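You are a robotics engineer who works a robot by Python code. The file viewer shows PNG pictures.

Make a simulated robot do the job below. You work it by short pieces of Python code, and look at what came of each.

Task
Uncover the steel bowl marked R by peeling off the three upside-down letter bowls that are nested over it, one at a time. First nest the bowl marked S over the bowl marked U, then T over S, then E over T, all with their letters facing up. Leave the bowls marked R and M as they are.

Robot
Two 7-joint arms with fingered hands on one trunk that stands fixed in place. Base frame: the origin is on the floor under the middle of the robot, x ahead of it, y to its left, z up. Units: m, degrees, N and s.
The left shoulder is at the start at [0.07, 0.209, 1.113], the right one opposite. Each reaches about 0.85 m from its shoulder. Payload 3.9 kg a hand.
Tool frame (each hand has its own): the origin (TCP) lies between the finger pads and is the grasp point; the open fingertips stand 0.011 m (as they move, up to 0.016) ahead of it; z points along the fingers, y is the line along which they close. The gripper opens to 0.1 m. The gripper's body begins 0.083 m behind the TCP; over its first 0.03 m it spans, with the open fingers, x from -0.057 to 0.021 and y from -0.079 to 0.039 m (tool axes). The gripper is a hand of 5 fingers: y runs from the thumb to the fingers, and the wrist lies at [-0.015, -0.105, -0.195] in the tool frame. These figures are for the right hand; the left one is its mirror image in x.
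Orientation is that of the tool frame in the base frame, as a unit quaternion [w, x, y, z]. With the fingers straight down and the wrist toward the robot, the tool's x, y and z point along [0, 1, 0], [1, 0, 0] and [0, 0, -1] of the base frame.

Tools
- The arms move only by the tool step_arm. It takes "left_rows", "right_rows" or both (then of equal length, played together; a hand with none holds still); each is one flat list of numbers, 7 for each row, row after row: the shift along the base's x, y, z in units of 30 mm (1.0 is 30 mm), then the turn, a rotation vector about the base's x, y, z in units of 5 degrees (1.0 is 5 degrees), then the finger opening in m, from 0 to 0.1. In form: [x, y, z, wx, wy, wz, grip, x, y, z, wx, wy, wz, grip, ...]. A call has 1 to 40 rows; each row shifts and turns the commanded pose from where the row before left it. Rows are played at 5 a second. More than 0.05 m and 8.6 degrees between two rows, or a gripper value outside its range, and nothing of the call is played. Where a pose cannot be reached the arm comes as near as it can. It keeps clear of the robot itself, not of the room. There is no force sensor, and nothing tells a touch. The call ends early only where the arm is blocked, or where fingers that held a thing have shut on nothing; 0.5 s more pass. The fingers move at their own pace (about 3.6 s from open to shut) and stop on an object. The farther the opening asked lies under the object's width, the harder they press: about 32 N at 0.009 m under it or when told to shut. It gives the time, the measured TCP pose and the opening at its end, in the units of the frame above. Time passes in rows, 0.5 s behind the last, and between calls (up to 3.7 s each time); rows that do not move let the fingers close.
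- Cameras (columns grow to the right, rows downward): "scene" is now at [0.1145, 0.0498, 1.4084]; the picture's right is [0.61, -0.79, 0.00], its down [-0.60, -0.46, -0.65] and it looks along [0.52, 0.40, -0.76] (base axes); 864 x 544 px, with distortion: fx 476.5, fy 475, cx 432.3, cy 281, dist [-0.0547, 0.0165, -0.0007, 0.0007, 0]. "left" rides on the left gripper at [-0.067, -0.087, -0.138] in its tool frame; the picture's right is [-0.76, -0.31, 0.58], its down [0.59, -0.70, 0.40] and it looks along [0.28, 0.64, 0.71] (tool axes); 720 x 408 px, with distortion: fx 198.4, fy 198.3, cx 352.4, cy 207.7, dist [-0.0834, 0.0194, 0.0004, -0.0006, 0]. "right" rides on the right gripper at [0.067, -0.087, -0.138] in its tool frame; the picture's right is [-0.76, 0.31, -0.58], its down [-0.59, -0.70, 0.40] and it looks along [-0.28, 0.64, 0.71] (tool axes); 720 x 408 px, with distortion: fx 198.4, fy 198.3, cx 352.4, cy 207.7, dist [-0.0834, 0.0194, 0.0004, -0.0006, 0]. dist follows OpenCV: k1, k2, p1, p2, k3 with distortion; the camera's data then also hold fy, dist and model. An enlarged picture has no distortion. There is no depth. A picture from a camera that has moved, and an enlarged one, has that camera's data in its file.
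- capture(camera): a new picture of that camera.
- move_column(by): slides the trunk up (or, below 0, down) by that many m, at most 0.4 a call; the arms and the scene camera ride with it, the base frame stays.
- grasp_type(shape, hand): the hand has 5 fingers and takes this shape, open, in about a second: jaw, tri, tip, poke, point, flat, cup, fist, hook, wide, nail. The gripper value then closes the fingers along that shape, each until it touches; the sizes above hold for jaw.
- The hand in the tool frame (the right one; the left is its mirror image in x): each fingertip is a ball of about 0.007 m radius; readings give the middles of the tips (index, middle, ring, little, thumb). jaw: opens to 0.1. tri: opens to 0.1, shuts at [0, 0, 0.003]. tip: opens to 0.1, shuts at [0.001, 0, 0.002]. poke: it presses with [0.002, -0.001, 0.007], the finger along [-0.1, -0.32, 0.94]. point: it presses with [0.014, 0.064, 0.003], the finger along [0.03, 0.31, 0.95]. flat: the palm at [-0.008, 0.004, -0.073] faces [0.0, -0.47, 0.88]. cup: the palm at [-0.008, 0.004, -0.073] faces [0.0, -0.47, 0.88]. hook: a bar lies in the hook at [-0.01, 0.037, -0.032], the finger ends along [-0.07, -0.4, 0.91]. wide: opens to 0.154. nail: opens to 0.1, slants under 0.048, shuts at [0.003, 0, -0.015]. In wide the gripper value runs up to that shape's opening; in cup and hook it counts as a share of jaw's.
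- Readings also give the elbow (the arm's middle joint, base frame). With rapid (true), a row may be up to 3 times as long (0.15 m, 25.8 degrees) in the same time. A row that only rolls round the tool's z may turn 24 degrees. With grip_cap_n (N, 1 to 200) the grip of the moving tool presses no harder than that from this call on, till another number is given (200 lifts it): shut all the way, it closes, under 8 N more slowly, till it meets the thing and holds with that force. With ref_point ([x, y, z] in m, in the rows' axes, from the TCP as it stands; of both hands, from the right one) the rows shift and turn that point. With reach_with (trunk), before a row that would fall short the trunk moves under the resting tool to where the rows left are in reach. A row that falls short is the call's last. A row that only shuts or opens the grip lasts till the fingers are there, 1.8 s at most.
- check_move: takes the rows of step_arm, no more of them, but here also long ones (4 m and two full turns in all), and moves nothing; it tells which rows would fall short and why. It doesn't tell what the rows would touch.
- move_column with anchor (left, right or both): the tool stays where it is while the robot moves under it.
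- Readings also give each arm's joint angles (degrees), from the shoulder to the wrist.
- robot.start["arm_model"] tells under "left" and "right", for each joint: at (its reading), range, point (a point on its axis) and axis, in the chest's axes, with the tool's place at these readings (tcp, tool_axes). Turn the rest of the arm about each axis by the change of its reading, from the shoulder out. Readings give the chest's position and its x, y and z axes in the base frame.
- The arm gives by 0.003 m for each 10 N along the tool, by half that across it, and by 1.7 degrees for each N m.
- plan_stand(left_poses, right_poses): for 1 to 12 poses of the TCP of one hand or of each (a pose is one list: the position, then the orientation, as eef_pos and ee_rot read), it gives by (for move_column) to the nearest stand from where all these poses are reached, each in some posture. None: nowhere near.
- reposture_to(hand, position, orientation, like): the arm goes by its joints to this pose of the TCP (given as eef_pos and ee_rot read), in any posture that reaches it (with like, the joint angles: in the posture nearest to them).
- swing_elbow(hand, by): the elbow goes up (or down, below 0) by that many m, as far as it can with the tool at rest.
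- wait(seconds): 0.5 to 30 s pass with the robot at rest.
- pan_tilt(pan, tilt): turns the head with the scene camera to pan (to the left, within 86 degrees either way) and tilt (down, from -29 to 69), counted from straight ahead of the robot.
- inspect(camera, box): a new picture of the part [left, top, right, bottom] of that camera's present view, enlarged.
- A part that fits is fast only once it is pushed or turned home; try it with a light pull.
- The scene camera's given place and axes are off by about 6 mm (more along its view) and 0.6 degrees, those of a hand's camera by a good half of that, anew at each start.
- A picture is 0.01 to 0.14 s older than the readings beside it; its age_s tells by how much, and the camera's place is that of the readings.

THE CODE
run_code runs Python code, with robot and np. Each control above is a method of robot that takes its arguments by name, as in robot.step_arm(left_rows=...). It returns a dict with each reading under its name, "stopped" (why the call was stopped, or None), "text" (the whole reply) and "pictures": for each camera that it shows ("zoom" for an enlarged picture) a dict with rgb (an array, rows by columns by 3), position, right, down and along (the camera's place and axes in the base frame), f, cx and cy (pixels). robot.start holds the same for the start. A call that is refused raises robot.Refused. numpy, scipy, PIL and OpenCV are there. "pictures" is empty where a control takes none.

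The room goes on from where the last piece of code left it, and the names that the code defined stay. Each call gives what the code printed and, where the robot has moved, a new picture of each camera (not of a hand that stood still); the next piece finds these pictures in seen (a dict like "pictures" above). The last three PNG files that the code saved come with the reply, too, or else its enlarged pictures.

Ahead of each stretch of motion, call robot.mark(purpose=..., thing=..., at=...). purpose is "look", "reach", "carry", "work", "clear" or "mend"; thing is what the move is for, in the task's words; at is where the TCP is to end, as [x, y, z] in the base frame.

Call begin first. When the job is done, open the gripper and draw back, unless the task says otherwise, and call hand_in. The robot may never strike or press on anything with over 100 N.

Request:
begin()

```text
The code runs in /workdir/runs/start0.
time_s: 0.0
left_eef_pos: [0.2921, 0.5222, 1.0289]
left_ee_rot: [-0.001, 0.414, 0.91, 0.0]
left_opening: 0.0998
left_shape: jaw
left_fingertips: [[-0.0054, 0.0548, 0.0004], [0.0109, 0.0564, 0.0042], [0.0278, 0.0576, -0.0003], [0.0429, 0.054, -0.0215], [0.0001, -0.0581, 0.0024]]
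left_joint angles: [144.9, -17.5, -81.1, 132.5, -113.9, 60.7, 83.2]
left_elbow: [0.2352, 0.1497, 1.3437]
right_eef_pos: [0.5233, 0.1505, 0.9753]
right_ee_rot: [0.0, 0.414, 0.91, 0.001]
right_opening: 0.0999
right_shape: jaw
right_fingertips: [[0.005, 0.0554, 0.0002], [-0.0115, 0.0566, 0.0034], [-0.0285, 0.0574, 0.0003], [-0.0433, 0.0534, -0.0208], [0.0001, -0.0581, 0.0023]]
right_joint angles: [145.7, -9.5, 39.0, 92.1, -22.8, -23.0, 21.6]
right_elbow: [0.2468, -0.1425, 1.3333]
trunk travel left (down, up): [-0.755, 0.085]
chest position: [0.0007, -0.0004, 1.1141]
chest axes: [[1.0, 0.0, 0.0], [0.0, 1.0, 0.0], [0.0, 0.0, 1.0]]
head pan, tilt: [37.6, 49.2]
at 0 s; pictures: scene, right, left
```

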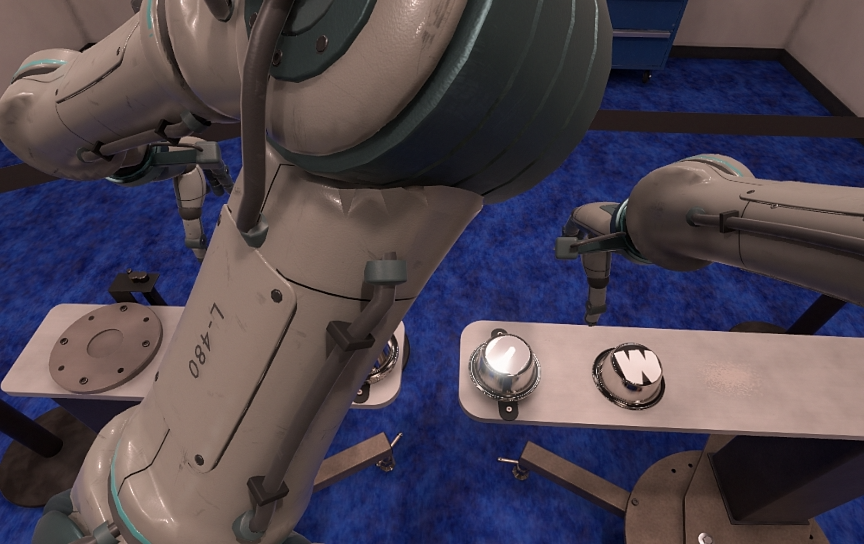

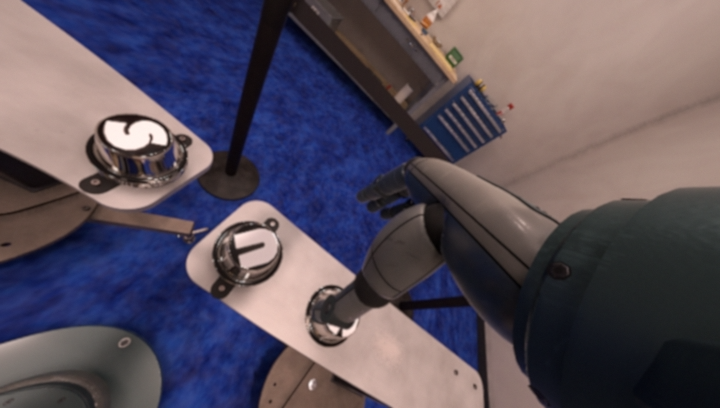

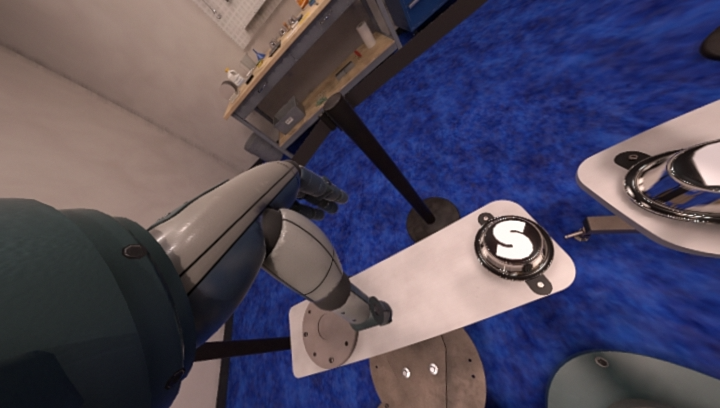

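```python
import numpy as np, cv2, json
from PIL import Image
s=robot.start
print(s.keys())
for k,v in s.items():
    if k not in('pictures','text'): print(k,v)
for c,p in s['pictures'].items():
    print(c,{k:v for k,v in p.items() if k!='rgb'})
z1=robot.inspect(camera='scene',box=[450,300,690,440])
z2=robot.inspect(camera='right',box=[70,90,220,210])
z3=robot.inspect(camera='left',box=[450,190,590,310])
for z in (z1,z2,z3):
    print({k:v for k,v in z['pictures']['zoom'].items() if k!='rgb'}, z['pictures']['zoom']['rgb'].shape)
```

```text
dict_keys(['stopped', 'text', 'time_s', 'left_eef_pos', 'left_ee_rot', 'left_opening', 'left_shape', 'left_fingertips', 'left_joint angles', 'left_elbow', 'right_eef_pos', 'right_ee_rot', 'right_opening', 'right_shape', 'right_fingertips', 'right_joint angles', 'right_elbow', 'trunk travel left (down, up)', 'chest position', 'chest axes', 'head pan, tilt', 'pictures', 'arm_model'])
stopped None
time_s 0.0
left_eef_pos [0.2921, 0.5222, 1.0289]
left_ee_rot [-0.001, 0.414, 0.91, 0.0]
left_opening 0.0998
left_shape jaw
left_fingertips [[-0.0054, 0.0548, 0.0004], [0.0109, 0.0564, 0.0042], [0.0278, 0.0576, -0.0003], [0.0429, 0.054, -0.0215], [0.0001, -0.0581, 0.0024]]
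left_joint angles [144.9, -17.5, -81.1, 132.5, -113.9, 60.7, 83.2]
left_elbow [0.2352, 0.1497, 1.3437]
right_eef_pos [0.5233, 0.1505, 0.9753]
right_ee_rot [0.0, 0.414, 0.91, 0.001]
right_opening 0.0999
right_shape jaw
right_fingertips [[0.005, 0.0554, 0.0002], [-0.0115, 0.0566, 0.0034], [-0.0285, 0.0574, 0.0003], [-0.0433, 0.0534, -0.0208], [0.0001, -0.0581, 0.0023]]
right_joint angles [145.7, -9.5, 39.0, 92.1, -22.8, -23.0, 21.6]
right_elbow [0.2468, -0.1425, 1.3333]
trunk travel left (down, up) [-0.755, 0.085]
chest position [0.0007, -0.0004, 1.1141]
chest axes [[1.0, 0.0, 0.0], [0.0, 1.0, 0.0], [0.0, 0.0, 1.0]]
head pan, tilt [37.6, 49.2]
arm_model {'left': {'at': [144.92, -17.5, -81.11, 132.53, -113.93, 60.74, 83.23], 'range': [[-66.0, 170.0], [-23.0, 147.0], [-147.0, 147.0], [2.0, 144.0], [-164.0, 164.0], [-164.0, 164.0], [-172.0, 172.0]], 'point': [[0.07, 0.1395, 0.0], [0.07, 0.2087, 0.0], [0.1174, 0.1827, 0.0675], [0.2367, 0.15, 0.2295], [0.2384, 0.2591, 0.205], [0.2037, 0.4648, 0.1102], [0.2286, 0.4865, 0.0663]], 'axis': [[0.0, -1.0, 0.0], [-0.8184, 0.0, 0.5747], [-0.5481, 0.3007, -0.7805], [-0.7818, 0.1474, 0.6058], [0.1515, -0.8977, 0.4138], [-0.6775, -0.726, -0.1181], [-0.4537, -0.3954, 0.7986]], 'slides': [False, False, False, False, False, False, False], 'tcp': [0.2928, 0.5226, -0.0847], 'tool_axes': [[-0.657, 0.7539, 0.0], [0.7539, 0.657, 0.0001], [0.0001, 0.0, -1.0]]}, 'right': {'at': [145.72, -9.53, 38.99, 92.11, -22.81, -23.02, 21.56], 'range': [[-66.0, 170.0], [-23.0, 147.0], [-147.0, 147.0], [2.0, 144.0], [-164.0, 164.0], [-164.0, 164.0], [-172.0, 172.0]], 'point': [[0.07, -0.1395, 0.0], [0.07, -0.2088, 0.0], [0.118, -0.1944, 0.0704], [0.2474, -0.1426, 0.2192], [0.3251, -0.0708, 0.1832], [0.454, 0.0698, 0.0563], [0.4789, 0.0916, 0.0124]], 'axis': [[0.0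, -1.0, 0.0], [0.8263, 0.0, -0.5633], [0.5555, 0.1656, 0.8149], [-0.5924, 0.7665, 0.2481], [0.5626, 0.614, -0.5536], [0.9478, -0.2415, -0.208], [0.4534, 0.396, -0.7985]], 'slides': [False, False, False, False, False, False, False], 'tcp': [0.5234, 0.1503, -0.1386], 'tool_axes': [[-0.6577, 0.7533, 0.0002], [0.7533, 0.6577, 0.0002], [0.0, 0.0003, -1.0]]}}
scene {'position': array([0.1145, 0.0498, 1.4084]), 'right': array([ 0.6106, -0.792 ,  0.    ]), 'down': array([-0.5997, -0.4623, -0.6532]), 'along': array([ 0.5173,  0.3988, -0.7572]), 'f': 476.5, 'cx': 432.3, 'cy': 281.0, 'fy': 475.0, 'dist': array([-0.0547,  0.0165, -0.0007,  0.0007,  0.    ]), 'model': 'radial', 'age_s': 0.025}
right {'position': array([0.4131, 0.1447, 1.1126]), 'right': array([ 0.7292, -0.3687,  0.5765]), 'down': array([-0.1429, -0.9059, -0.3987]), 'along': array([ 0.6692,  0.2084, -0.7133]), 'f': 198.4, 'cx': 352.4, 'cy': 207.7, 'fy': 198.3, 'dist': array([-0.0834,  0.0194,  0.0004, -0.0006,  0.    ]), 'model': 'radial', 'age_s': 0.04}
left {'position': array([0.2702, 0.4164, 1.1672]), 'right': array([ 0.2656, -0.7721, -0.5774]), 'down': array([-0.9173, -0.0182, -0.3977]), 'along': array([ 0.2966,  0.6353, -0.7132]), 'f': 198.4, 'cx': 352.4, 'cy': 207.7, 'fy': 198.3, 'dist': array([-0.0834,  0.0194,  0.0004, -0.0006,  0.    ]), 'model': 'radial', 'age_s': 0.043}
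{'position': array([0.1145, 0.0498, 1.4084]), 'right': array([ 0.6106, -0.792 ,  0.    ]), 'down': array([-0.5997, -0.4623, -0.6532]), 'along': array([ 0.5173,  0.3988, -0.7572]), 'f': 1679.8, 'cx': -62.5, 'cy': -48.7, 'age_s': 0.025} (544, 864, 3)
{'position': array([0.4131, 0.1447, 1.1126]), 'right': array([ 0.7292, -0.3687,  0.5765]), 'down': array([-0.1429, -0.9059, -0.3987]), 'along': array([ 0.6692,  0.2084, -0.7133]), 'f': 622.0, 'cx': 1058.5, 'cy': 403.9, 'age_s': 0.04} (411, 720, 3)
{'position': array([0.2702, 0.4164, 1.1672]), 'right': array([ 0.2656, -0.7721, -0.5774]), 'down': array([-0.9173, -0.0182, -0.3977]), 'along': array([ 0.2966,  0.6353, -0.7132]), 'f': 619.0, 'cx': -203.6, 'cy': 60.9, 'age_s': 0.043} (411, 720, 3)
at 0 s; pictures: 002_zoom.png, 003_zoom.png, 004_zoom.png
```

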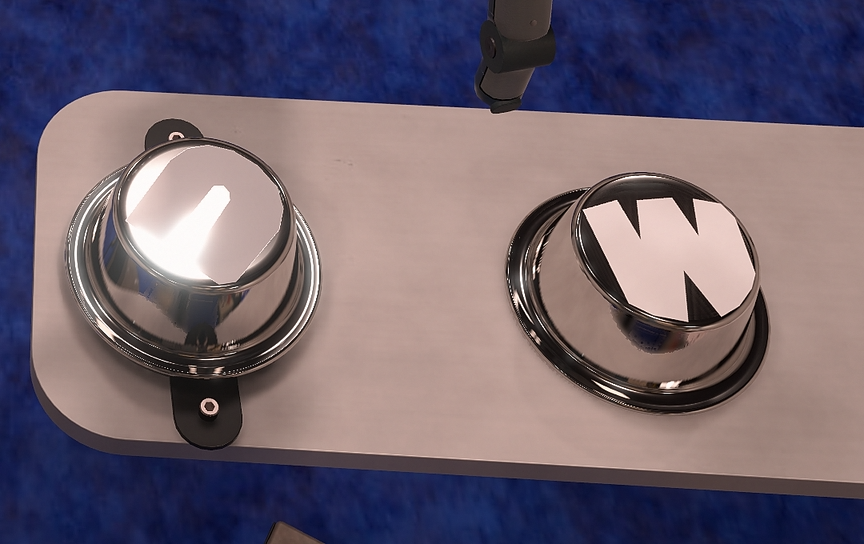

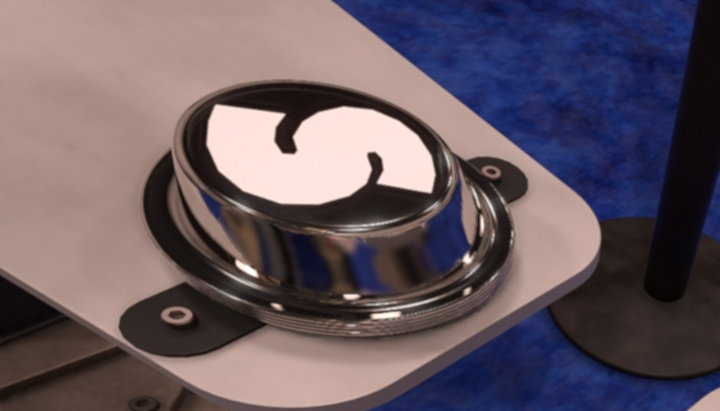

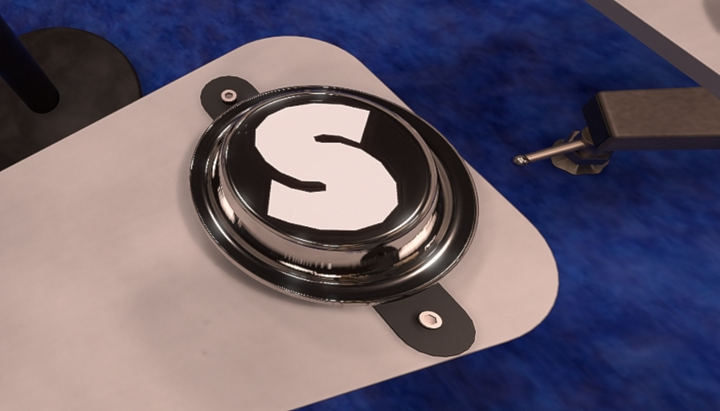

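```python
z4=robot.inspect(camera='right',box=[190,200,310,305])
z5=robot.inspect(camera='scene',box=[455,320,560,430])
z6=robot.inspect(camera='scene',box=[330,310,430,415])
for z in (z4,z5,z6):
    print({k:v for k,v in z['pictures']['zoom'].items() if k!='rgb'}, z['pictures']['zoom']['rgb'].shape)
```

```text
{'position': array([0.4131, 0.1447, 1.1126]), 'right': array([ 0.7292, -0.3687,  0.5765]), 'down': array([-0.1429, -0.9059, -0.3987]), 'along': array([ 0.6692,  0.2084, -0.7133]), 'f': 728.0, 'cx': 756.0, 'cy': 29.9, 'age_s': 0.04} (411, 720, 3)
{'position': array([0.1145, 0.0498, 1.4084]), 'right': array([ 0.6106, -0.792 ,  0.    ]), 'down': array([-0.5997, -0.4623, -0.6532]), 'along': array([ 0.5173,  0.3988, -0.7572]), 'f': 2319.8, 'cx': 62.9, 'cy': -190.6, 'age_s': 0.025} (544, 864, 3)
{'position': array([0.1145, 0.0498, 1.4084]), 'right': array([ 0.6106, -0.792 ,  0.    ]), 'down': array([-0.5997, -0.4623, -0.6532]), 'along': array([ 0.5173,  0.3988, -0.7572]), 'f': 2437.1, 'cx': 701.4, 'cy': -148.7, 'age_s': 0.025} (544, 864, 3)
at 0 s; pictures: 005_zoom.png, 006_zoom.png, 007_zoom.png
```

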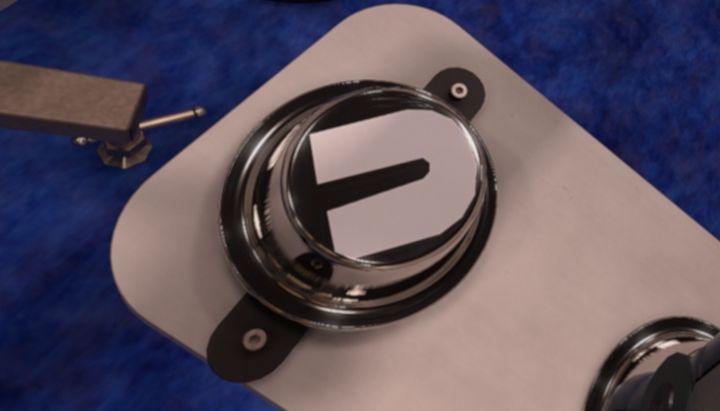

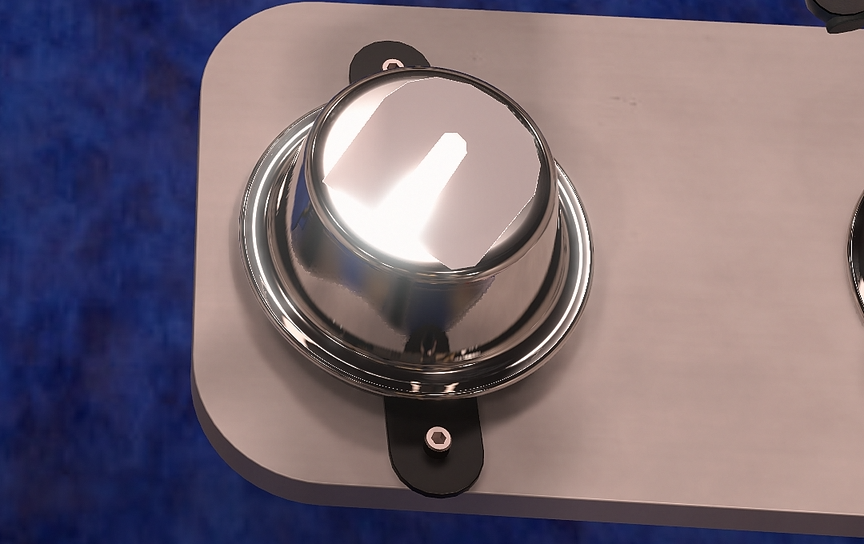

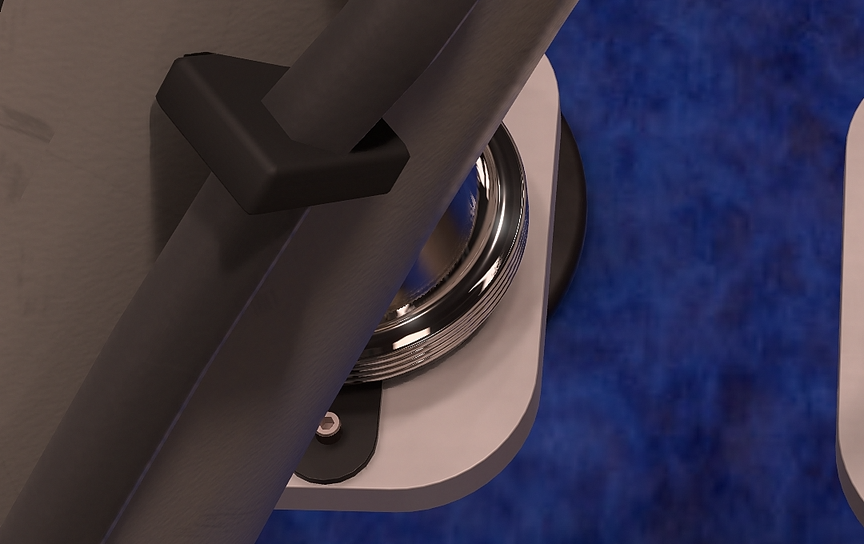

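```python
def P(z): return z['pictures']['zoom'] if 'pictures' in z else z
def ray(p,uv):
    p=P(p)
    fx=p['f']; fy=p.get('fy',fx)
    if 'dist' in p:
        K=np.array([[fx,0,p['cx']],[0,fy,p['cy']],[0,0,1.]])
        x,y=cv2.undistortPointsIter(np.array([[uv]],float),K,np.array(p['dist']),None,None,(3,100,1e-9))[0,0]
    else:
        x=(uv[0]-p['cx'])/fx; y=(uv[1]-p['cy'])/fy
    d=x*np.array(p['right'])+y*np.array(p['down'])+np.array(p['along'])
    return np.array(p['position']), d/np.linalg.norm(d)
def proj(p,X):
    p=P(p); X=np.atleast_2d(X)-np.array(p['position'])
    R=np.array([p['right'],p['down'],p['along']]); c=X@R.T
    x=c[:,0]/c[:,2]; y=c[:,1]/c[:,2]
    if 'dist' in p:
        k1,k2,p1,p2,k3=p['dist']; r2=x*x+y*y; g=1+k1*r2+k2*r2**2+k3*r2**3
        x,y=x*g+2*p1*x*y+p2*(r2+2*x*x), y*g+p1*(r2+2*y*y)+2*p2*x*y
    return np.c_[x*p['f']+p['cx'], y*p.get('fy',p['f'])+p['cy']]
def tri(*obs):
    A=np.zeros((3,3));b=np.zeros(3);rs=[ray(p,uv) for p,uv in obs]
    for o,d in rs:
        M=np.eye(3)-np.outer(d,d);A+=M;b+=M@o
    X=np.linalg.solve(A,b)
    return X,[round(float(np.linalg.norm(np.cross(X-o,d))),4) for o,d in rs]
def onz(p,uv,z):
    o,d=ray(p,uv); return o+d*(z-o[2])/d[2]
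np.set_printoptions(precision=4,suppress=True,linewidth=160)
print('Rnear',tri((z2,(178,316)),(z3,(430,320)),(z6,(328,423))))
print('Rnear',tri((z2,(178,316)),(z3,(430,320))))
print('Rfar',tri((z2,(491,172)),(z3,(228,96))))
print('Unear',tri((z4,(254,339)),(z5,(438,438))))
print('Ufar',tri((z4,(459,90)),(z5,(393,66))))
print('U slot',tri((z4,(428,166)),(z5,(457,135))))
print('U c1',tri((z4,(310,134)),(z5,(323,181))))
print('S c1',tri((z2,(215,105)),(z3,(267,216))))
print('S c2',tri((z2,(432,193)),(z3,(369,111))))
```

```text
Rnear (array([0.3255, 0.3651, 0.7262]), [0.0045, 0.0025, 0.0065])
Rnear (array([0.3245, 0.3678, 0.7301]), [0.0005, 0.0005])
Rfar (array([0.4336, 0.4527, 0.7325]), [0.0007, 0.0007])
Unear (array([0.4468, 0.1627, 0.7214]), [0.006, 0.006])
Ufar (array([0.5485, 0.2455, 0.7411]), [0.0064, 0.0064])
U slot (array([0.5144, 0.2045, 0.7759]), [0.0061, 0.0061])
U c1 (array([0.4727, 0.2285, 0.7795]), [0.0063, 0.0063])
S c1 (array([0.3511, 0.4294, 0.7884]), [0.0005, 0.0005])
S c2 (array([0.4085, 0.3926, 0.7888]), [0.0001, 0.0001])
at 0 s; pictures: none, as the robot has not moved
```

```python
from scipy.spatial.transform import Rotation as Rot
from scipy.optimize import least_squares
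def q2R(q): return Rot.from_quat([q[1],q[2],q[3],q[0]])
def R2q(R):
    q=R.as_quat(); return [float(q[3]),float(q[0]),float(q[1]),float(q[2])]
def down(yaw):  # tool y points to azimuth yaw
    c,s_=np.cos(np.radians(yaw)),np.sin(np.radians(yaw))
    y=np.array([c,s_,0]);z=np.array([0,0,-1.]);x=np.cross(y,z)
    return Rot.from_matrix(np.c_[x,y,z])
print(R2q(down(41.1)))
for yaw in (20,41,60,75):
    q=R2q(down(yaw))
    poses=[[0.379,0.410,0.765]+q,[0.379,0.410,0.85]+q,[0.498,0.204,0.85]+q,[0.498,0.204,0.755]+q]
    print(yaw,'R',robot.plan_stand(right_poses=poses)['text'])
    print(yaw,'L',robot.plan_stand(left_poses=poses)['text'])
def circ(c,r,z,n=180):
    t=np.linspace(0,2*np.pi,n,endpoint=False)
    return np.c_[c[0]+r*np.cos(t),c[1]+r*np.sin(t),np.full(n,z)]
def fitcirc(obs,x0):
    def res(x):
        out=[]
        for p,pts in obs:
            for uv in pts:
                X=onz(p,uv,x[3]); out.append(np.hypot(X[0]-x[0],X[1]-x[1])-x[2])
        return out
    r=least_squares(res,x0); return r.x,np.std(r.fun)
print('S flange',fitcirc([(z3,[(190,180),(196,143),(215,117),(260,93),(320,86),(380,99),(440,131),(472,175),(478,215),(465,258),(430,286),(330,305),(270,285),(215,240)]),
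 (z2,[(141,205),(150,172),(170,149),(160,253),(200,287),(514,230),(505,198),(480,170)])],[.38,.41,.055,.74]))
print('S top',fitcirc([(z3,[(221,165),(235,125),(280,98),(330,94),(390,115),(430,155),(437,195),(410,230),(350,245),(290,234),(240,202)]),
 (z2,[(174,140),(195,100),(270,81),(350,92),(420,127),(458,175),(440,212),(360,232),(270,219),(200,185)])],[.38,.41,.04,.79]))
```

```text
[0.0, 0.41389899384143486, 0.910322812466571, 0.0]
20 R by: None
20 L by: 0.0
41 R by: None
41 L by: None
60 R by: None
60 L by: None
75 R by: None
75 L by: None
S flange (array([0.3793, 0.4101, 0.0583, 0.7461]), np.float64(0.0007179187543414444))
S top (array([0.3792, 0.4096, 0.0385, 0.7872]), np.float64(0.0011962163579231498))
at 0 s; pictures: scene
```

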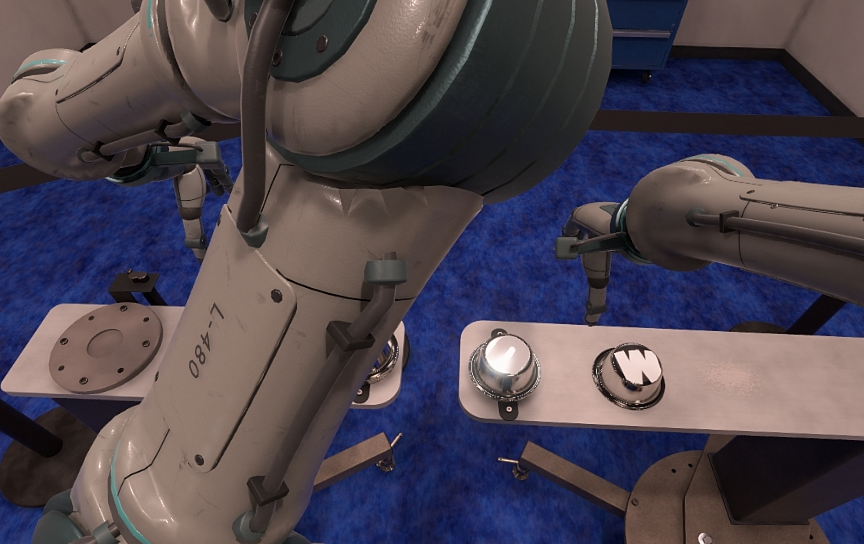

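```python
for yaw in (-90,-75,-60,-45,-30,-15,0,10,30):
    q=R2q(down(yaw))
    poses=[[0.379,0.410,0.765]+q,[0.379,0.410,0.85]+q,[0.498,0.204,0.85]+q,[0.498,0.204,0.755]+q]
    print(yaw,'L',robot.plan_stand(left_poses=poses)['text'])
def seg(p0,R0,p1,R1,g,n=1):
    d=(np.array(p1)-np.array(p0))/0.03/n
    w=np.degrees((R1*R0.inv()).as_rotvec())/5/n
    return [float(v) for v in list(d)+list(w)+[g]]*n
pL=np.array(s['left_eef_pos']);RL=q2R(s['left_ee_rot'])
for yaw in (20,0,-20,-45):
    R=down(yaw)
    rows=seg(pL,RL,[.379,.41,.86],R,.1)+seg([.379,.41,.86],R,[.379,.41,.765],R,.1)+seg([.379,.41,.765],R,[.379,.41,.85],R,.1)+seg([.379,.41,.85],R,[.498,.204,.85],R,.1)+seg([.498,.204,.85],R,[.498,.204,.755],R,.1)
    r=robot.check_move(left_rows=rows)
    print(yaw,r['text'])
```

```text
-90 L by: 0.0
-75 L by: 0.0
-60 L by: 0.0
-45 L by: 0.0
-30 L by: 0.0
-15 L by: 0.0
0 L by: 0.0
10 L by: 0.0
30 L by: 0.0
20 left hand would fall short: row 4 (row 4: the arm would meet the robot's body; short by 0.055 m and 0.0 degrees; another posture of the arm reaches the last pose; with reach_with the robot looks for a place from which the rows are in reach)
left fingertips at the last pose, as now bent (base frame): [[0.552, 0.218, 0.755], [0.549, 0.234, 0.751], [0.544, 0.251, 0.755], [0.535, 0.263, 0.776], [0.444, 0.185, 0.752]]
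0 every row is in reach
left fingertips at the last pose, as now bent (base frame): [[0.554, 0.198, 0.755], [0.556, 0.215, 0.751], [0.557, 0.232, 0.755], [0.553, 0.247, 0.776], [0.441, 0.204, 0.752]]
-20 every row is in reach
left fingertips at the last pose, as now bent (base frame): [[0.548, 0.18, 0.755], [0.556, 0.195, 0.751], [0.563, 0.211, 0.755], [0.564, 0.226, 0.776], [0.444, 0.224, 0.752]]
-45 every row is in reach
left fingertips at the last pose, as now bent (base frame): [[0.533, 0.161, 0.755], [0.547, 0.172, 0.751], [0.56, 0.183, 0.755], [0.567, 0.197, 0.776], [0.458, 0.245, 0.752]]
at 0 s; pictures: scene
```

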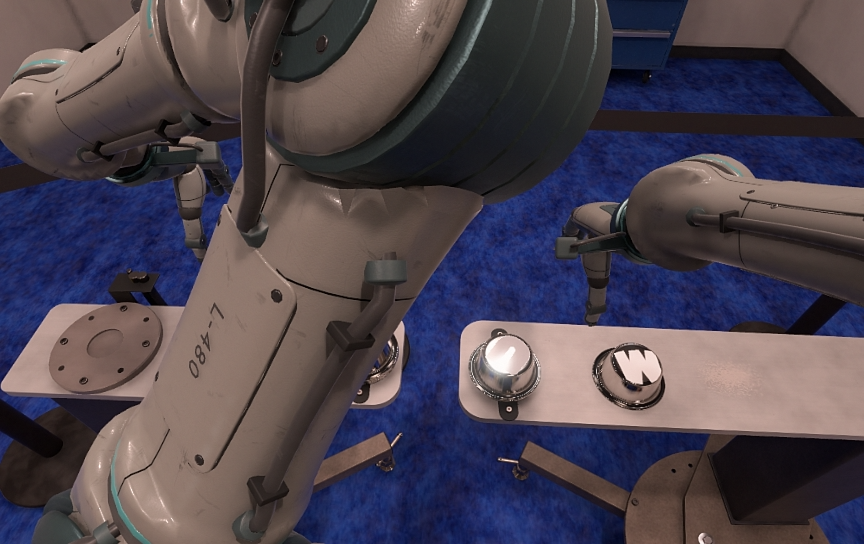

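```python
AM=s['arm_model']; chest=np.array(s['chest position'])
def fk(side,q):
    m=AM[side]; R=np.eye(3); t=np.zeros(3); pts=[]
    for i in range(7):
        a=np.array(m['axis'][i]);a/=np.linalg.norm(a);p=np.array(m['point'][i])
        pts.append(R@p+t+chest)
        Ri=Rot.from_rotvec(a*np.radians(q[i]-m['at'][i])).as_matrix()
        t=R@(p-Ri@p)+t; R=R@Ri
    return R@np.array(m['tcp'])+t+chest, R@np.array(m['tool_axes']).T, np.array(pts)
def ik(side,p,R,q0,w=1e-4):
    rg=np.array(AM[side]['range'])
    def res(q):
        a,b,_=fk(side,q)
        return np.r_[a-p,0.2*Rot.from_matrix(b@R.as_matrix().T).as_rotvec(),w*np.radians(q-q0)]
    r=least_squares(res,np.clip(q0,rg[:,0]+.1,rg[:,1]-.1),bounds=(rg[:,0],rg[:,1]))
    return r.x,np.linalg.norm(r.fun[:6])
from scipy.spatial.transform import Slerp
for yaw in (0,-20,-35,-50):
    q=np.array(AM['left']['at']);p0=pL;R0=RL
    print('yaw',yaw)
    for p1 in ([.379,.41,.85],[.379,.41,.767],[.379,.41,.84],[.498,.204,.84],[.498,.204,.76]):
        R1=down(yaw); sl=Slerp([0,1],Rot.concatenate([R0,R1]))
        for u in np.linspace(0,1,9)[1:]:
            q,e=ik('left',p0+(np.array(p1)-p0)*u,sl(u),q,1e-3)
        print(p1,q.round(0),round(e,4),fk('left',q)[2][3])
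        p0=np.array(p1);R0=R1
pR=np.array(s['right_eef_pos']);RR=q2R(s['right_ee_rot'])
def camat(side,p,R):
    c=dict(s['pictures'][side]);p0=np.array(s[side+'_eef_pos']);R0=q2R(s[side+'_ee_rot']);D=R*R0.inv()
    c['position']=np.array(p)+D.apply(c['position']-p0)
    for k in('right','down','along'):c[k]=D.apply(c[k])
    return c
for p,yaw in (([.53,-.08,.90],41),([.53,-.06,.87],41),([.55,-.04,.90],41)):
    c=camat('right',p,down(yaw));print(c['position'],proj(c,[[.498,.204,.76],[.498,.204,.85],[.379,.41,.76],[.379,.41,.85]]).round(0).tolist())
    print(robot.check_move(right_rows=seg(pR,RR,p,down(yaw),.1))['text'])
print('M',onz(z1,(665,250),.778))
```

```text
yaw 0
[0.379, 0.41, 0.85] [136.  -3. -49. 133. -84.  64.  28.] 0.0 [0.2851 0.2137 1.3088]
[0.379, 0.41, 0.767] [123.   5. -41. 127. -70.  67.  16.] 0.0 [0.3233 0.2527 1.2487]
[0.379, 0.41, 0.84] [134.  -2. -48. 133. -82.  65.  27.] 0.0 [0.291  0.218  1.3019]
[0.498, 0.204, 0.84] [145. -23. -10. 128. -49.  30.  49.] 0.0 [0.2477 0.1007 1.3166]
[0.498, 0.204, 0.76] [128. -23. -12. 122. -34.  38.  34.] 0.0 [0.2984 0.1015 1.2577]
yaw -20
[0.379, 0.41, 0.85] [ 143.    9.  -48.  126. -104.   62.   20.] 0.0 [0.2568 0.2742 1.3261]
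[0.379, 0.41, 0.767] [131.  19. -40. 121. -92.  59.   8.] 0.0 [0.2858 0.3226 1.2709]
[0.379, 0.41, 0.84] [ 141.   10.  -47.  126. -102.   62.   18.] 0.0 [0.2614 0.2798 1.3201]
[0.498, 0.204, 0.84] [142. -18. -16. 125. -72.  44.  41.] 0.0 [0.2632 0.1254 1.3141]
[0.498, 0.204, 0.76] [126. -19. -17. 119. -58.  49.  28.] 0.0 [0.3105 0.123  1.2523]
yaw -35
[0.379, 0.41, 0.85] [ 145.   15.  -47.  120. -120.   63.   17.] 0.0 [0.2426 0.3045 1.3264]
[0.379, 0.41, 0.767] [ 134.   26.  -39.  115. -110.   57.    8.] 0.0 [0.2651 0.3534 1.2724]
[0.379, 0.41, 0.84] [ 144.   16.  -46.  120. -119.   63.   16.] 0.0 [0.2461 0.3104 1.3207]
[0.498, 0.204, 0.84] [141.  -9. -16. 120. -88.  46.  35.] 0.0 [0.2713 0.1721 1.3199]
[0.498, 0.204, 0.76] [127.  -7. -15. 114. -75.  47.  21.] 0.0 [0.3177 0.1825 1.2631]
yaw -50
[0.379, 0.41, 0.85] [ 146.   20.  -45.  114. -135.   67.   15.] 0.0 [0.2366 0.3248 1.321 ]
[0.379, 0.41, 0.767] [ 135.   30.  -37.  109. -128.   58.    9.] 0.0 [0.2578 0.3684 1.2666]
[0.379, 0.41, 0.84] [ 145.   21.  -44.  114. -134.   66.   14.] 0.0 [0.2398 0.3302 1.3153]
[0.498, 0.204, 0.84] [ 140.   -2.  -15.  115. -106.   49.   32.] 0.0 [0.2775 0.2053 1.3169]
[0.498, 0.204, 0.76] [127.   3. -12. 109. -96.  46.  20.] 0.0 [0.3184 0.2284 1.2629]
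[ 0.4199 -0.0854  1.0374] [[225.0, 108.0], [233.0, 58.0], [98.0, -19.0], [9.0, -187.0]]
every row is in reach
right fingertips at the last pose, as now bent (base frame): [[0.568, -0.039, 0.899], [0.58, -0.051, 0.895], [0.591, -0.064, 0.899], [0.598, -0.078, 0.92], [0.486, -0.118, 0.897]]
[ 0.4199 -0.0654  1.0074] [[230.0, 104.0], [241.0, 46.0], [85.0, -43.0], [-60.0, -296.0]]
every row is in reach
right fingertips at the last pose, as now bent (base frame): [[0.568, -0.019, 0.869], [0.58, -0.031, 0.865], [0.591, -0.044, 0.869], [0.598, -0.058, 0.89], [0.486, -0.098, 0.867]]
[ 0.4399 -0.0454  1.0374] [[215.0, 126.0], [222.0, 75.0], [73.0, -12.0], [-58.0, -213.0]]
every row is in reach
right fingertips at the last pose, as now bent (base frame): [[0.588, 0.001, 0.899], [0.6, -0.011, 0.895], [0.611, -0.024, 0.899], [0.618, -0.038, 0.92], [0.506, -0.078, 0.897]]
M [0.6018 0.0307 0.778 ]
at 0 s; pictures: scene
```

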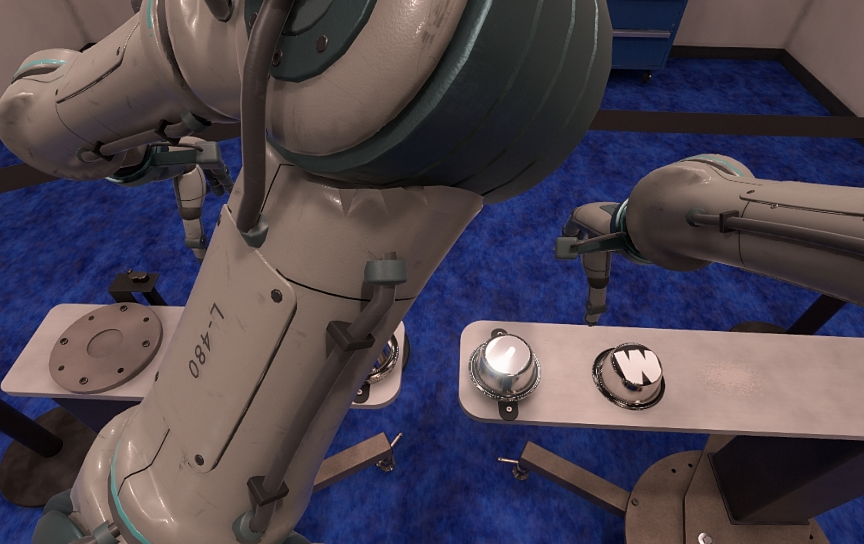

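```python
LM={'Rn':[0.3245,0.3678,0.730],'Rf':[0.4336,0.4527,0.731],'Un':[0.445,0.165,0.730],'Uf':[0.553,0.249,0.730]}
SZ={'scene':(864,544),'left':(720,408),'right':(720,408)}
def zoomat(cam,cur,X,k=6):
    W,H=SZ[cam];u,v=proj(cur,X)[0]
    if not(2<u<W-2 and 2<v<H-2) or (np.array(X)-cur['position'])@cur['along']<0: return None
    w,h=W/k,H/k
    l=min(max(u-w/2,0),W-w);t=min(max(v-h/2,0),H-h)
    return robot.inspect(camera=cam,box=[int(l),int(t),int(l+w),int(t+h)])['pictures']['zoom']
def crop(p,uv,half=40,k=3):
    M=np.array([[k,0,-k*(round(uv[0])-half)],[0,k,-k*(round(uv[1])-half)]],float)
    return cv2.warpAffine(p['rgb'],M,(2*half*k,2*half*k),flags=cv2.INTER_CUBIC)
def montage(ims,n=4):
    while len(ims)%n: ims.append(np.zeros_like(ims[0]))
    return np.vstack([np.hstack(ims[i:i+n]) for i in range(0,len(ims),n)])
shots={}
def shoot(tag,pics,cams=('left','right','scene')):
    ims=[]
    for cam in cams:
        for n,X in LM.items():
            p=zoomat(cam,pics[cam],X)
            if p is None: ims.append(np.zeros((240,240,3),np.uint8));continue
            uv=proj(p,X)[0].round(); shots[tag,cam,n]=(p,uv)
            im=crop(p,uv).copy();cv2.putText(im,f'{cam} {n}',(3,14),0,.5,(0,255,0),1);ims.append(im)
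    Image.fromarray(montage(ims)).save(f'm_{tag}.png')
shoot('a',s['pictures'])
big={}
for cam in SZ:
    for n,X in (('S',[.379,.41,.765]),('U',[.498,.206,.755]),('M',[.60,.03,.755])):
        big['a',cam,n]=zoomat(cam,s['pictures'][cam],X,4.5)
Image.fromarray(big['a','scene','M']['rgb']).save('M0.png')
for p,yaw in (([.56,-.06,.89],60),([.55,-.05,.88],65),([.56,-.04,.90],55)):
    c=camat('right',p,down(yaw));print(c['position'],proj(c,[[.498,.204,.76],[.498,.204,.85],[.379,.41,.76],[.379,.41,.85]]).round(0).tolist())
    print(robot.check_move(right_rows=seg(pR,RR,p,down(yaw),.1))['text'])
```

```text
[ 0.4577 -0.101   1.0274] [[265.0, 116.0], [281.0, 71.0], [213.0, 21.0], [215.0, -41.0]]
every row is in reach
right fingertips at the last pose, as now bent (base frame): [[0.582, -0.009, 0.889], [0.598, -0.016, 0.885], [0.613, -0.025, 0.889], [0.624, -0.036, 0.91], [0.531, -0.11, 0.887]]
[ 0.4516 -0.0997  1.0174] [[284.0, 121.0], [305.0, 79.0], [242.0, 31.0], [251.0, -22.0]]
every row is in reach
right fingertips at the last pose, as now bent (base frame): [[0.568, 0.002, 0.879], [0.584, -0.003, 0.875], [0.6, -0.01, 0.879], [0.611, -0.02, 0.9], [0.526, -0.103, 0.877]]
[ 0.4545 -0.0719  1.0374] [[249.0, 126.0], [263.0, 81.0], [182.0, 22.0], [174.0, -51.0]]
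every row is in reach
right fingertips at the last pose, as now bent (base frame): [[0.587, 0.008, 0.899], [0.602, 0.0, 0.895], [0.616, -0.009, 0.899], [0.626, -0.021, 0.92], [0.527, -0.088, 0.897]]
at 0 s; pictures: scene, m_a.png, M0.png
```

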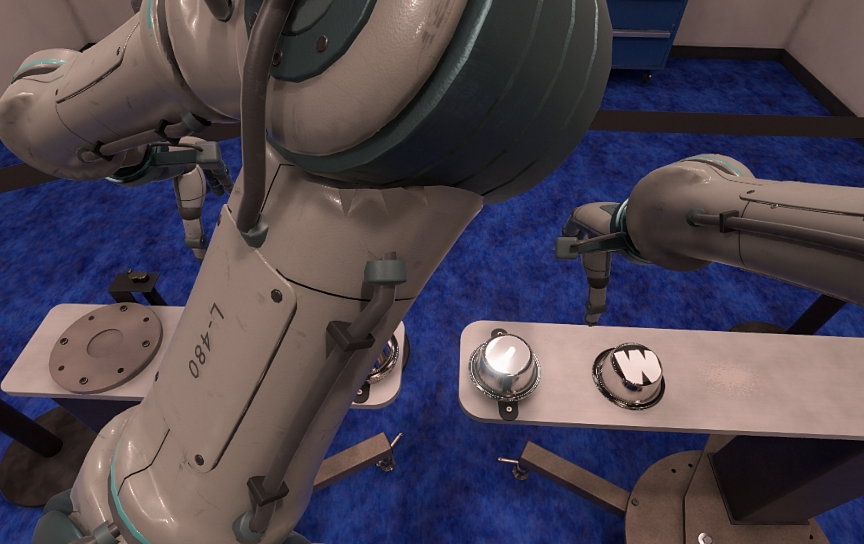

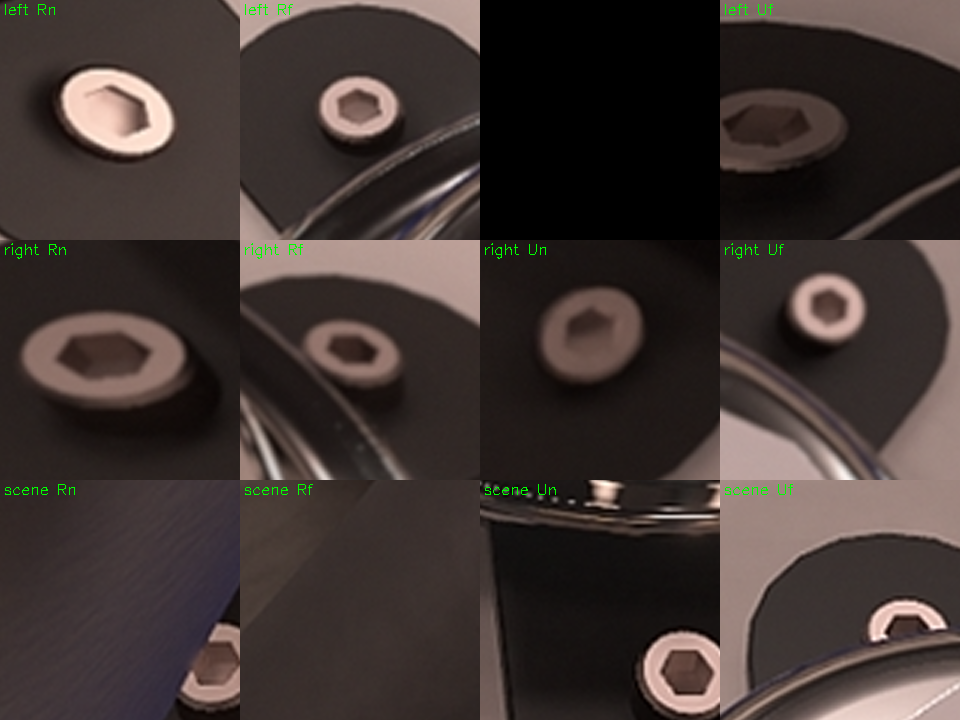

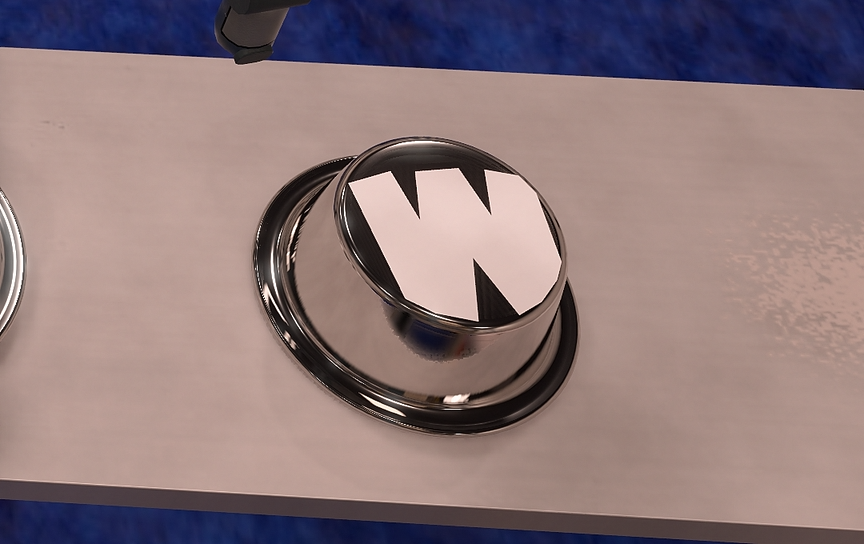

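```python
OBS=[]
def addpicks(tag,picks,st,cams=('left','right','scene')):
    names=list(LM)
    for (x,y) in picks:
        cam=cams[int(y//240)];n=names[int(x//240)]
        p,uv=shots[tag,cam,n]
        OBS.append((tag,cam,n,{k:v for k,v in p.items() if k!='rgb'},uv+(np.array([x%240,y%240])-120)/3))
addpicks('a',[(117,112),(359,107),(767,129),(104,356),(352,352),(591,334),(827,308),(216,665),(686,672),(907,635)],s)
cmd={'left':[pL.copy(),RL],'right':[pR.copy(),RR]}
def rows_from(side,ps,Rs,gs):
    p0,R0=cmd[side];rows=[]
    for p,R,g in zip(ps,Rs,gs):
        rows+=seg(p0,R0,p,R,g);p0,R0=np.array(p),R
    return rows,[p0,R0]
def line(side,p1,R1,g,n):
    p0,R0=cmd[side];u=np.linspace(0,1,n+1)[1:];u=3*u*u-2*u**3
    sl=Slerp([0,1],Rot.concatenate([R0,R1]))
    return rows_from(side,[p0+(np.array(p1)-p0)*a for a in u],[sl(min(a,1)) for a in u],[g]*n)
RG=down(-30)
cS=np.array([.379,.410]);off=RG.apply([0.0055,0,0])[:2]
tgt=np.r_[cS-off,0.835]
lr,lc=line('left',tgt,RG,0.1,15);rr,rc=line('right',[.55,-.05,.88],down(65),0.1,15)
c=robot.check_move(left_rows=lr,right_rows=rr);print(c['text'])
if 'every row is in reach' in c['text']:
    robot.mark(purpose='reach',thing='bowl marked S',at=[float(v) for v in np.r_[cS-off,0.768]])
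    st=robot.step_arm(left_rows=lr,right_rows=rr);cmd['left']=lc;cmd['right']=rc;print(st['text'],tgt)
```

```text
every row is in reach
left fingertips at the last pose, as now bent (base frame): [[0.422, 0.373, 0.835], [0.432, 0.386, 0.831], [0.441, 0.401, 0.835], [0.446, 0.416, 0.856], [0.327, 0.435, 0.832]]
right fingertips at the last pose, as now bent (base frame): [[0.568, 0.002, 0.88], [0.584, -0.003, 0.876], [0.6, -0.01, 0.88], [0.611, -0.02, 0.901], [0.526, -0.103, 0.877]]
time_s: 3.5
left_eef_pos: [0.3773, 0.403, 0.8348]
left_ee_rot: [0.001, 0.866, 0.501, -0.002]
left_opening: 0.0998
left_shape: jaw
left_fingertips: [[-0.0054, 0.0548, 0.0004], [0.0109, 0.0564, 0.0042], [0.0278, 0.0576, -0.0003], [0.0429, 0.054, -0.0215], [0.0001, -0.0581, 0.0024]]
left_joint angles: [142.6, 14.3, -45.9, 122.5, -111.8, 61.9, 15.7]
left_elbow: [0.2557, 0.3017, 1.32]
right_eef_pos: [0.549, -0.0478, 0.8806]
right_ee_rot: [0.0, 0.217, 0.976, -0.001]
right_opening: 0.0999
right_shape: jaw
right_fingertips: [[0.005, 0.0554, 0.0002], [-0.0115, 0.0566, 0.0034], [-0.0285, 0.0574, 0.0003], [-0.0433, 0.0534, -0.0208], [0.0001, -0.0581, 0.0023]]
right_joint angles: [121.2, 34.5, 43.7, 98.6, -35.0, -32.3, -26.3]
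right_elbow: [0.2937, -0.3557, 1.2232]
left joints allow a turn about the tool's z of: [140.0, -90.0]
right joints allow a turn about the tool's z of: [50.0, -240.0]
trunk travel left (down, up): [-0.755, 0.085]
chest position: [0.0007, -0.0006, 1.1143]
chest axes: [[1.0, 0.0, 0.0], [0.0, 1.0, 0.0002], [0.0, -0.0002, 1.0]]
head pan, tilt: [37.6, 49.2] [0.3763 0.4052 0.835 ]
at 4 s; pictures: scene, right, left
```

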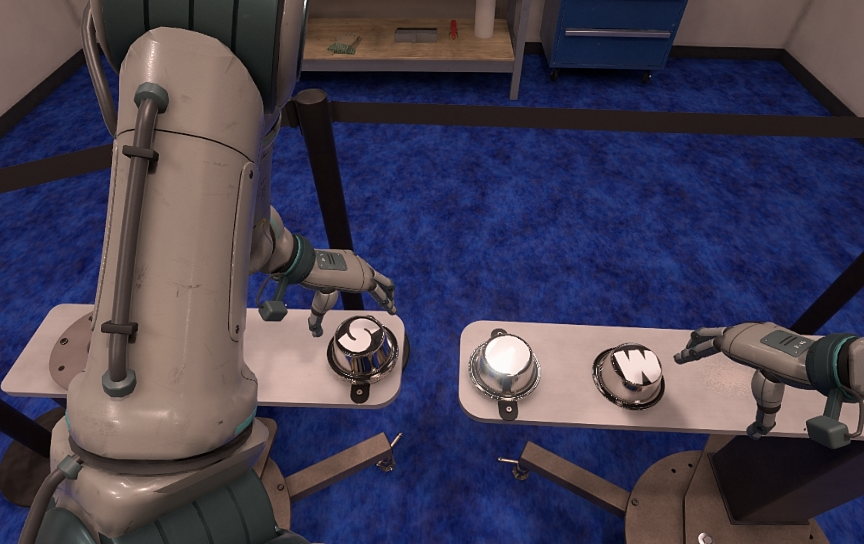

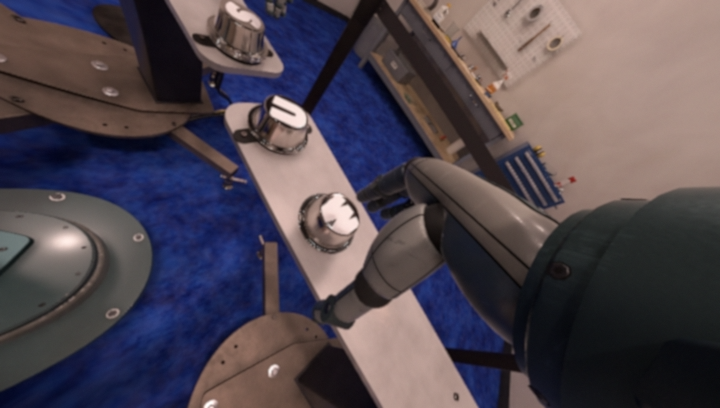

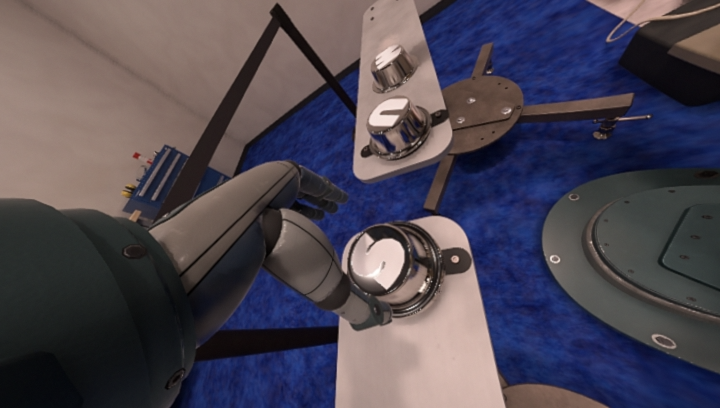

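```python
r=robot.capture(camera='left');print(r['text']);print(r.keys())
cur={c:seen[c] for c in seen}
for c in cur: print(c,cur[c]['position'],cur[c]['along'])
print(camat('left',*cmd['left'])['position'],camat('right',*cmd['right'])['position'])
shoot('b',cur)
for cam in SZ:
    for n,X in (('S',[.379,.41,.765]),('U',[.498,.206,.755]),('M',[.60,.03,.755])):
        big['b',cam,n]=zoomat(cam,cur[cam],X,3.2 if (cam,n)==('left','S') else 5)
Image.fromarray(montage([big['b',c,n]['rgb'] for c in('left','right') for n in 'SU'],2)).save('b1.png')
Image.fromarray(big['b','scene','S']['rgb']).save('b2.png')
```

```text
taken
dict_keys(['stopped', 'text', 'taken', 'pictures'])
scene [0.1146 0.0495 1.4086] [ 0.5173  0.399  -0.7571]
right [ 0.4506 -0.0992  1.0166] [ 0.5277  0.4582 -0.7152]
left [0.2698 0.391  0.9725] [ 0.6954 -0.0769 -0.7145]
[0.2691 0.3919 0.9733] [ 0.4516 -0.0997  1.0174]
at 4 s; pictures: m_b.png, b1.png, b2.png
```

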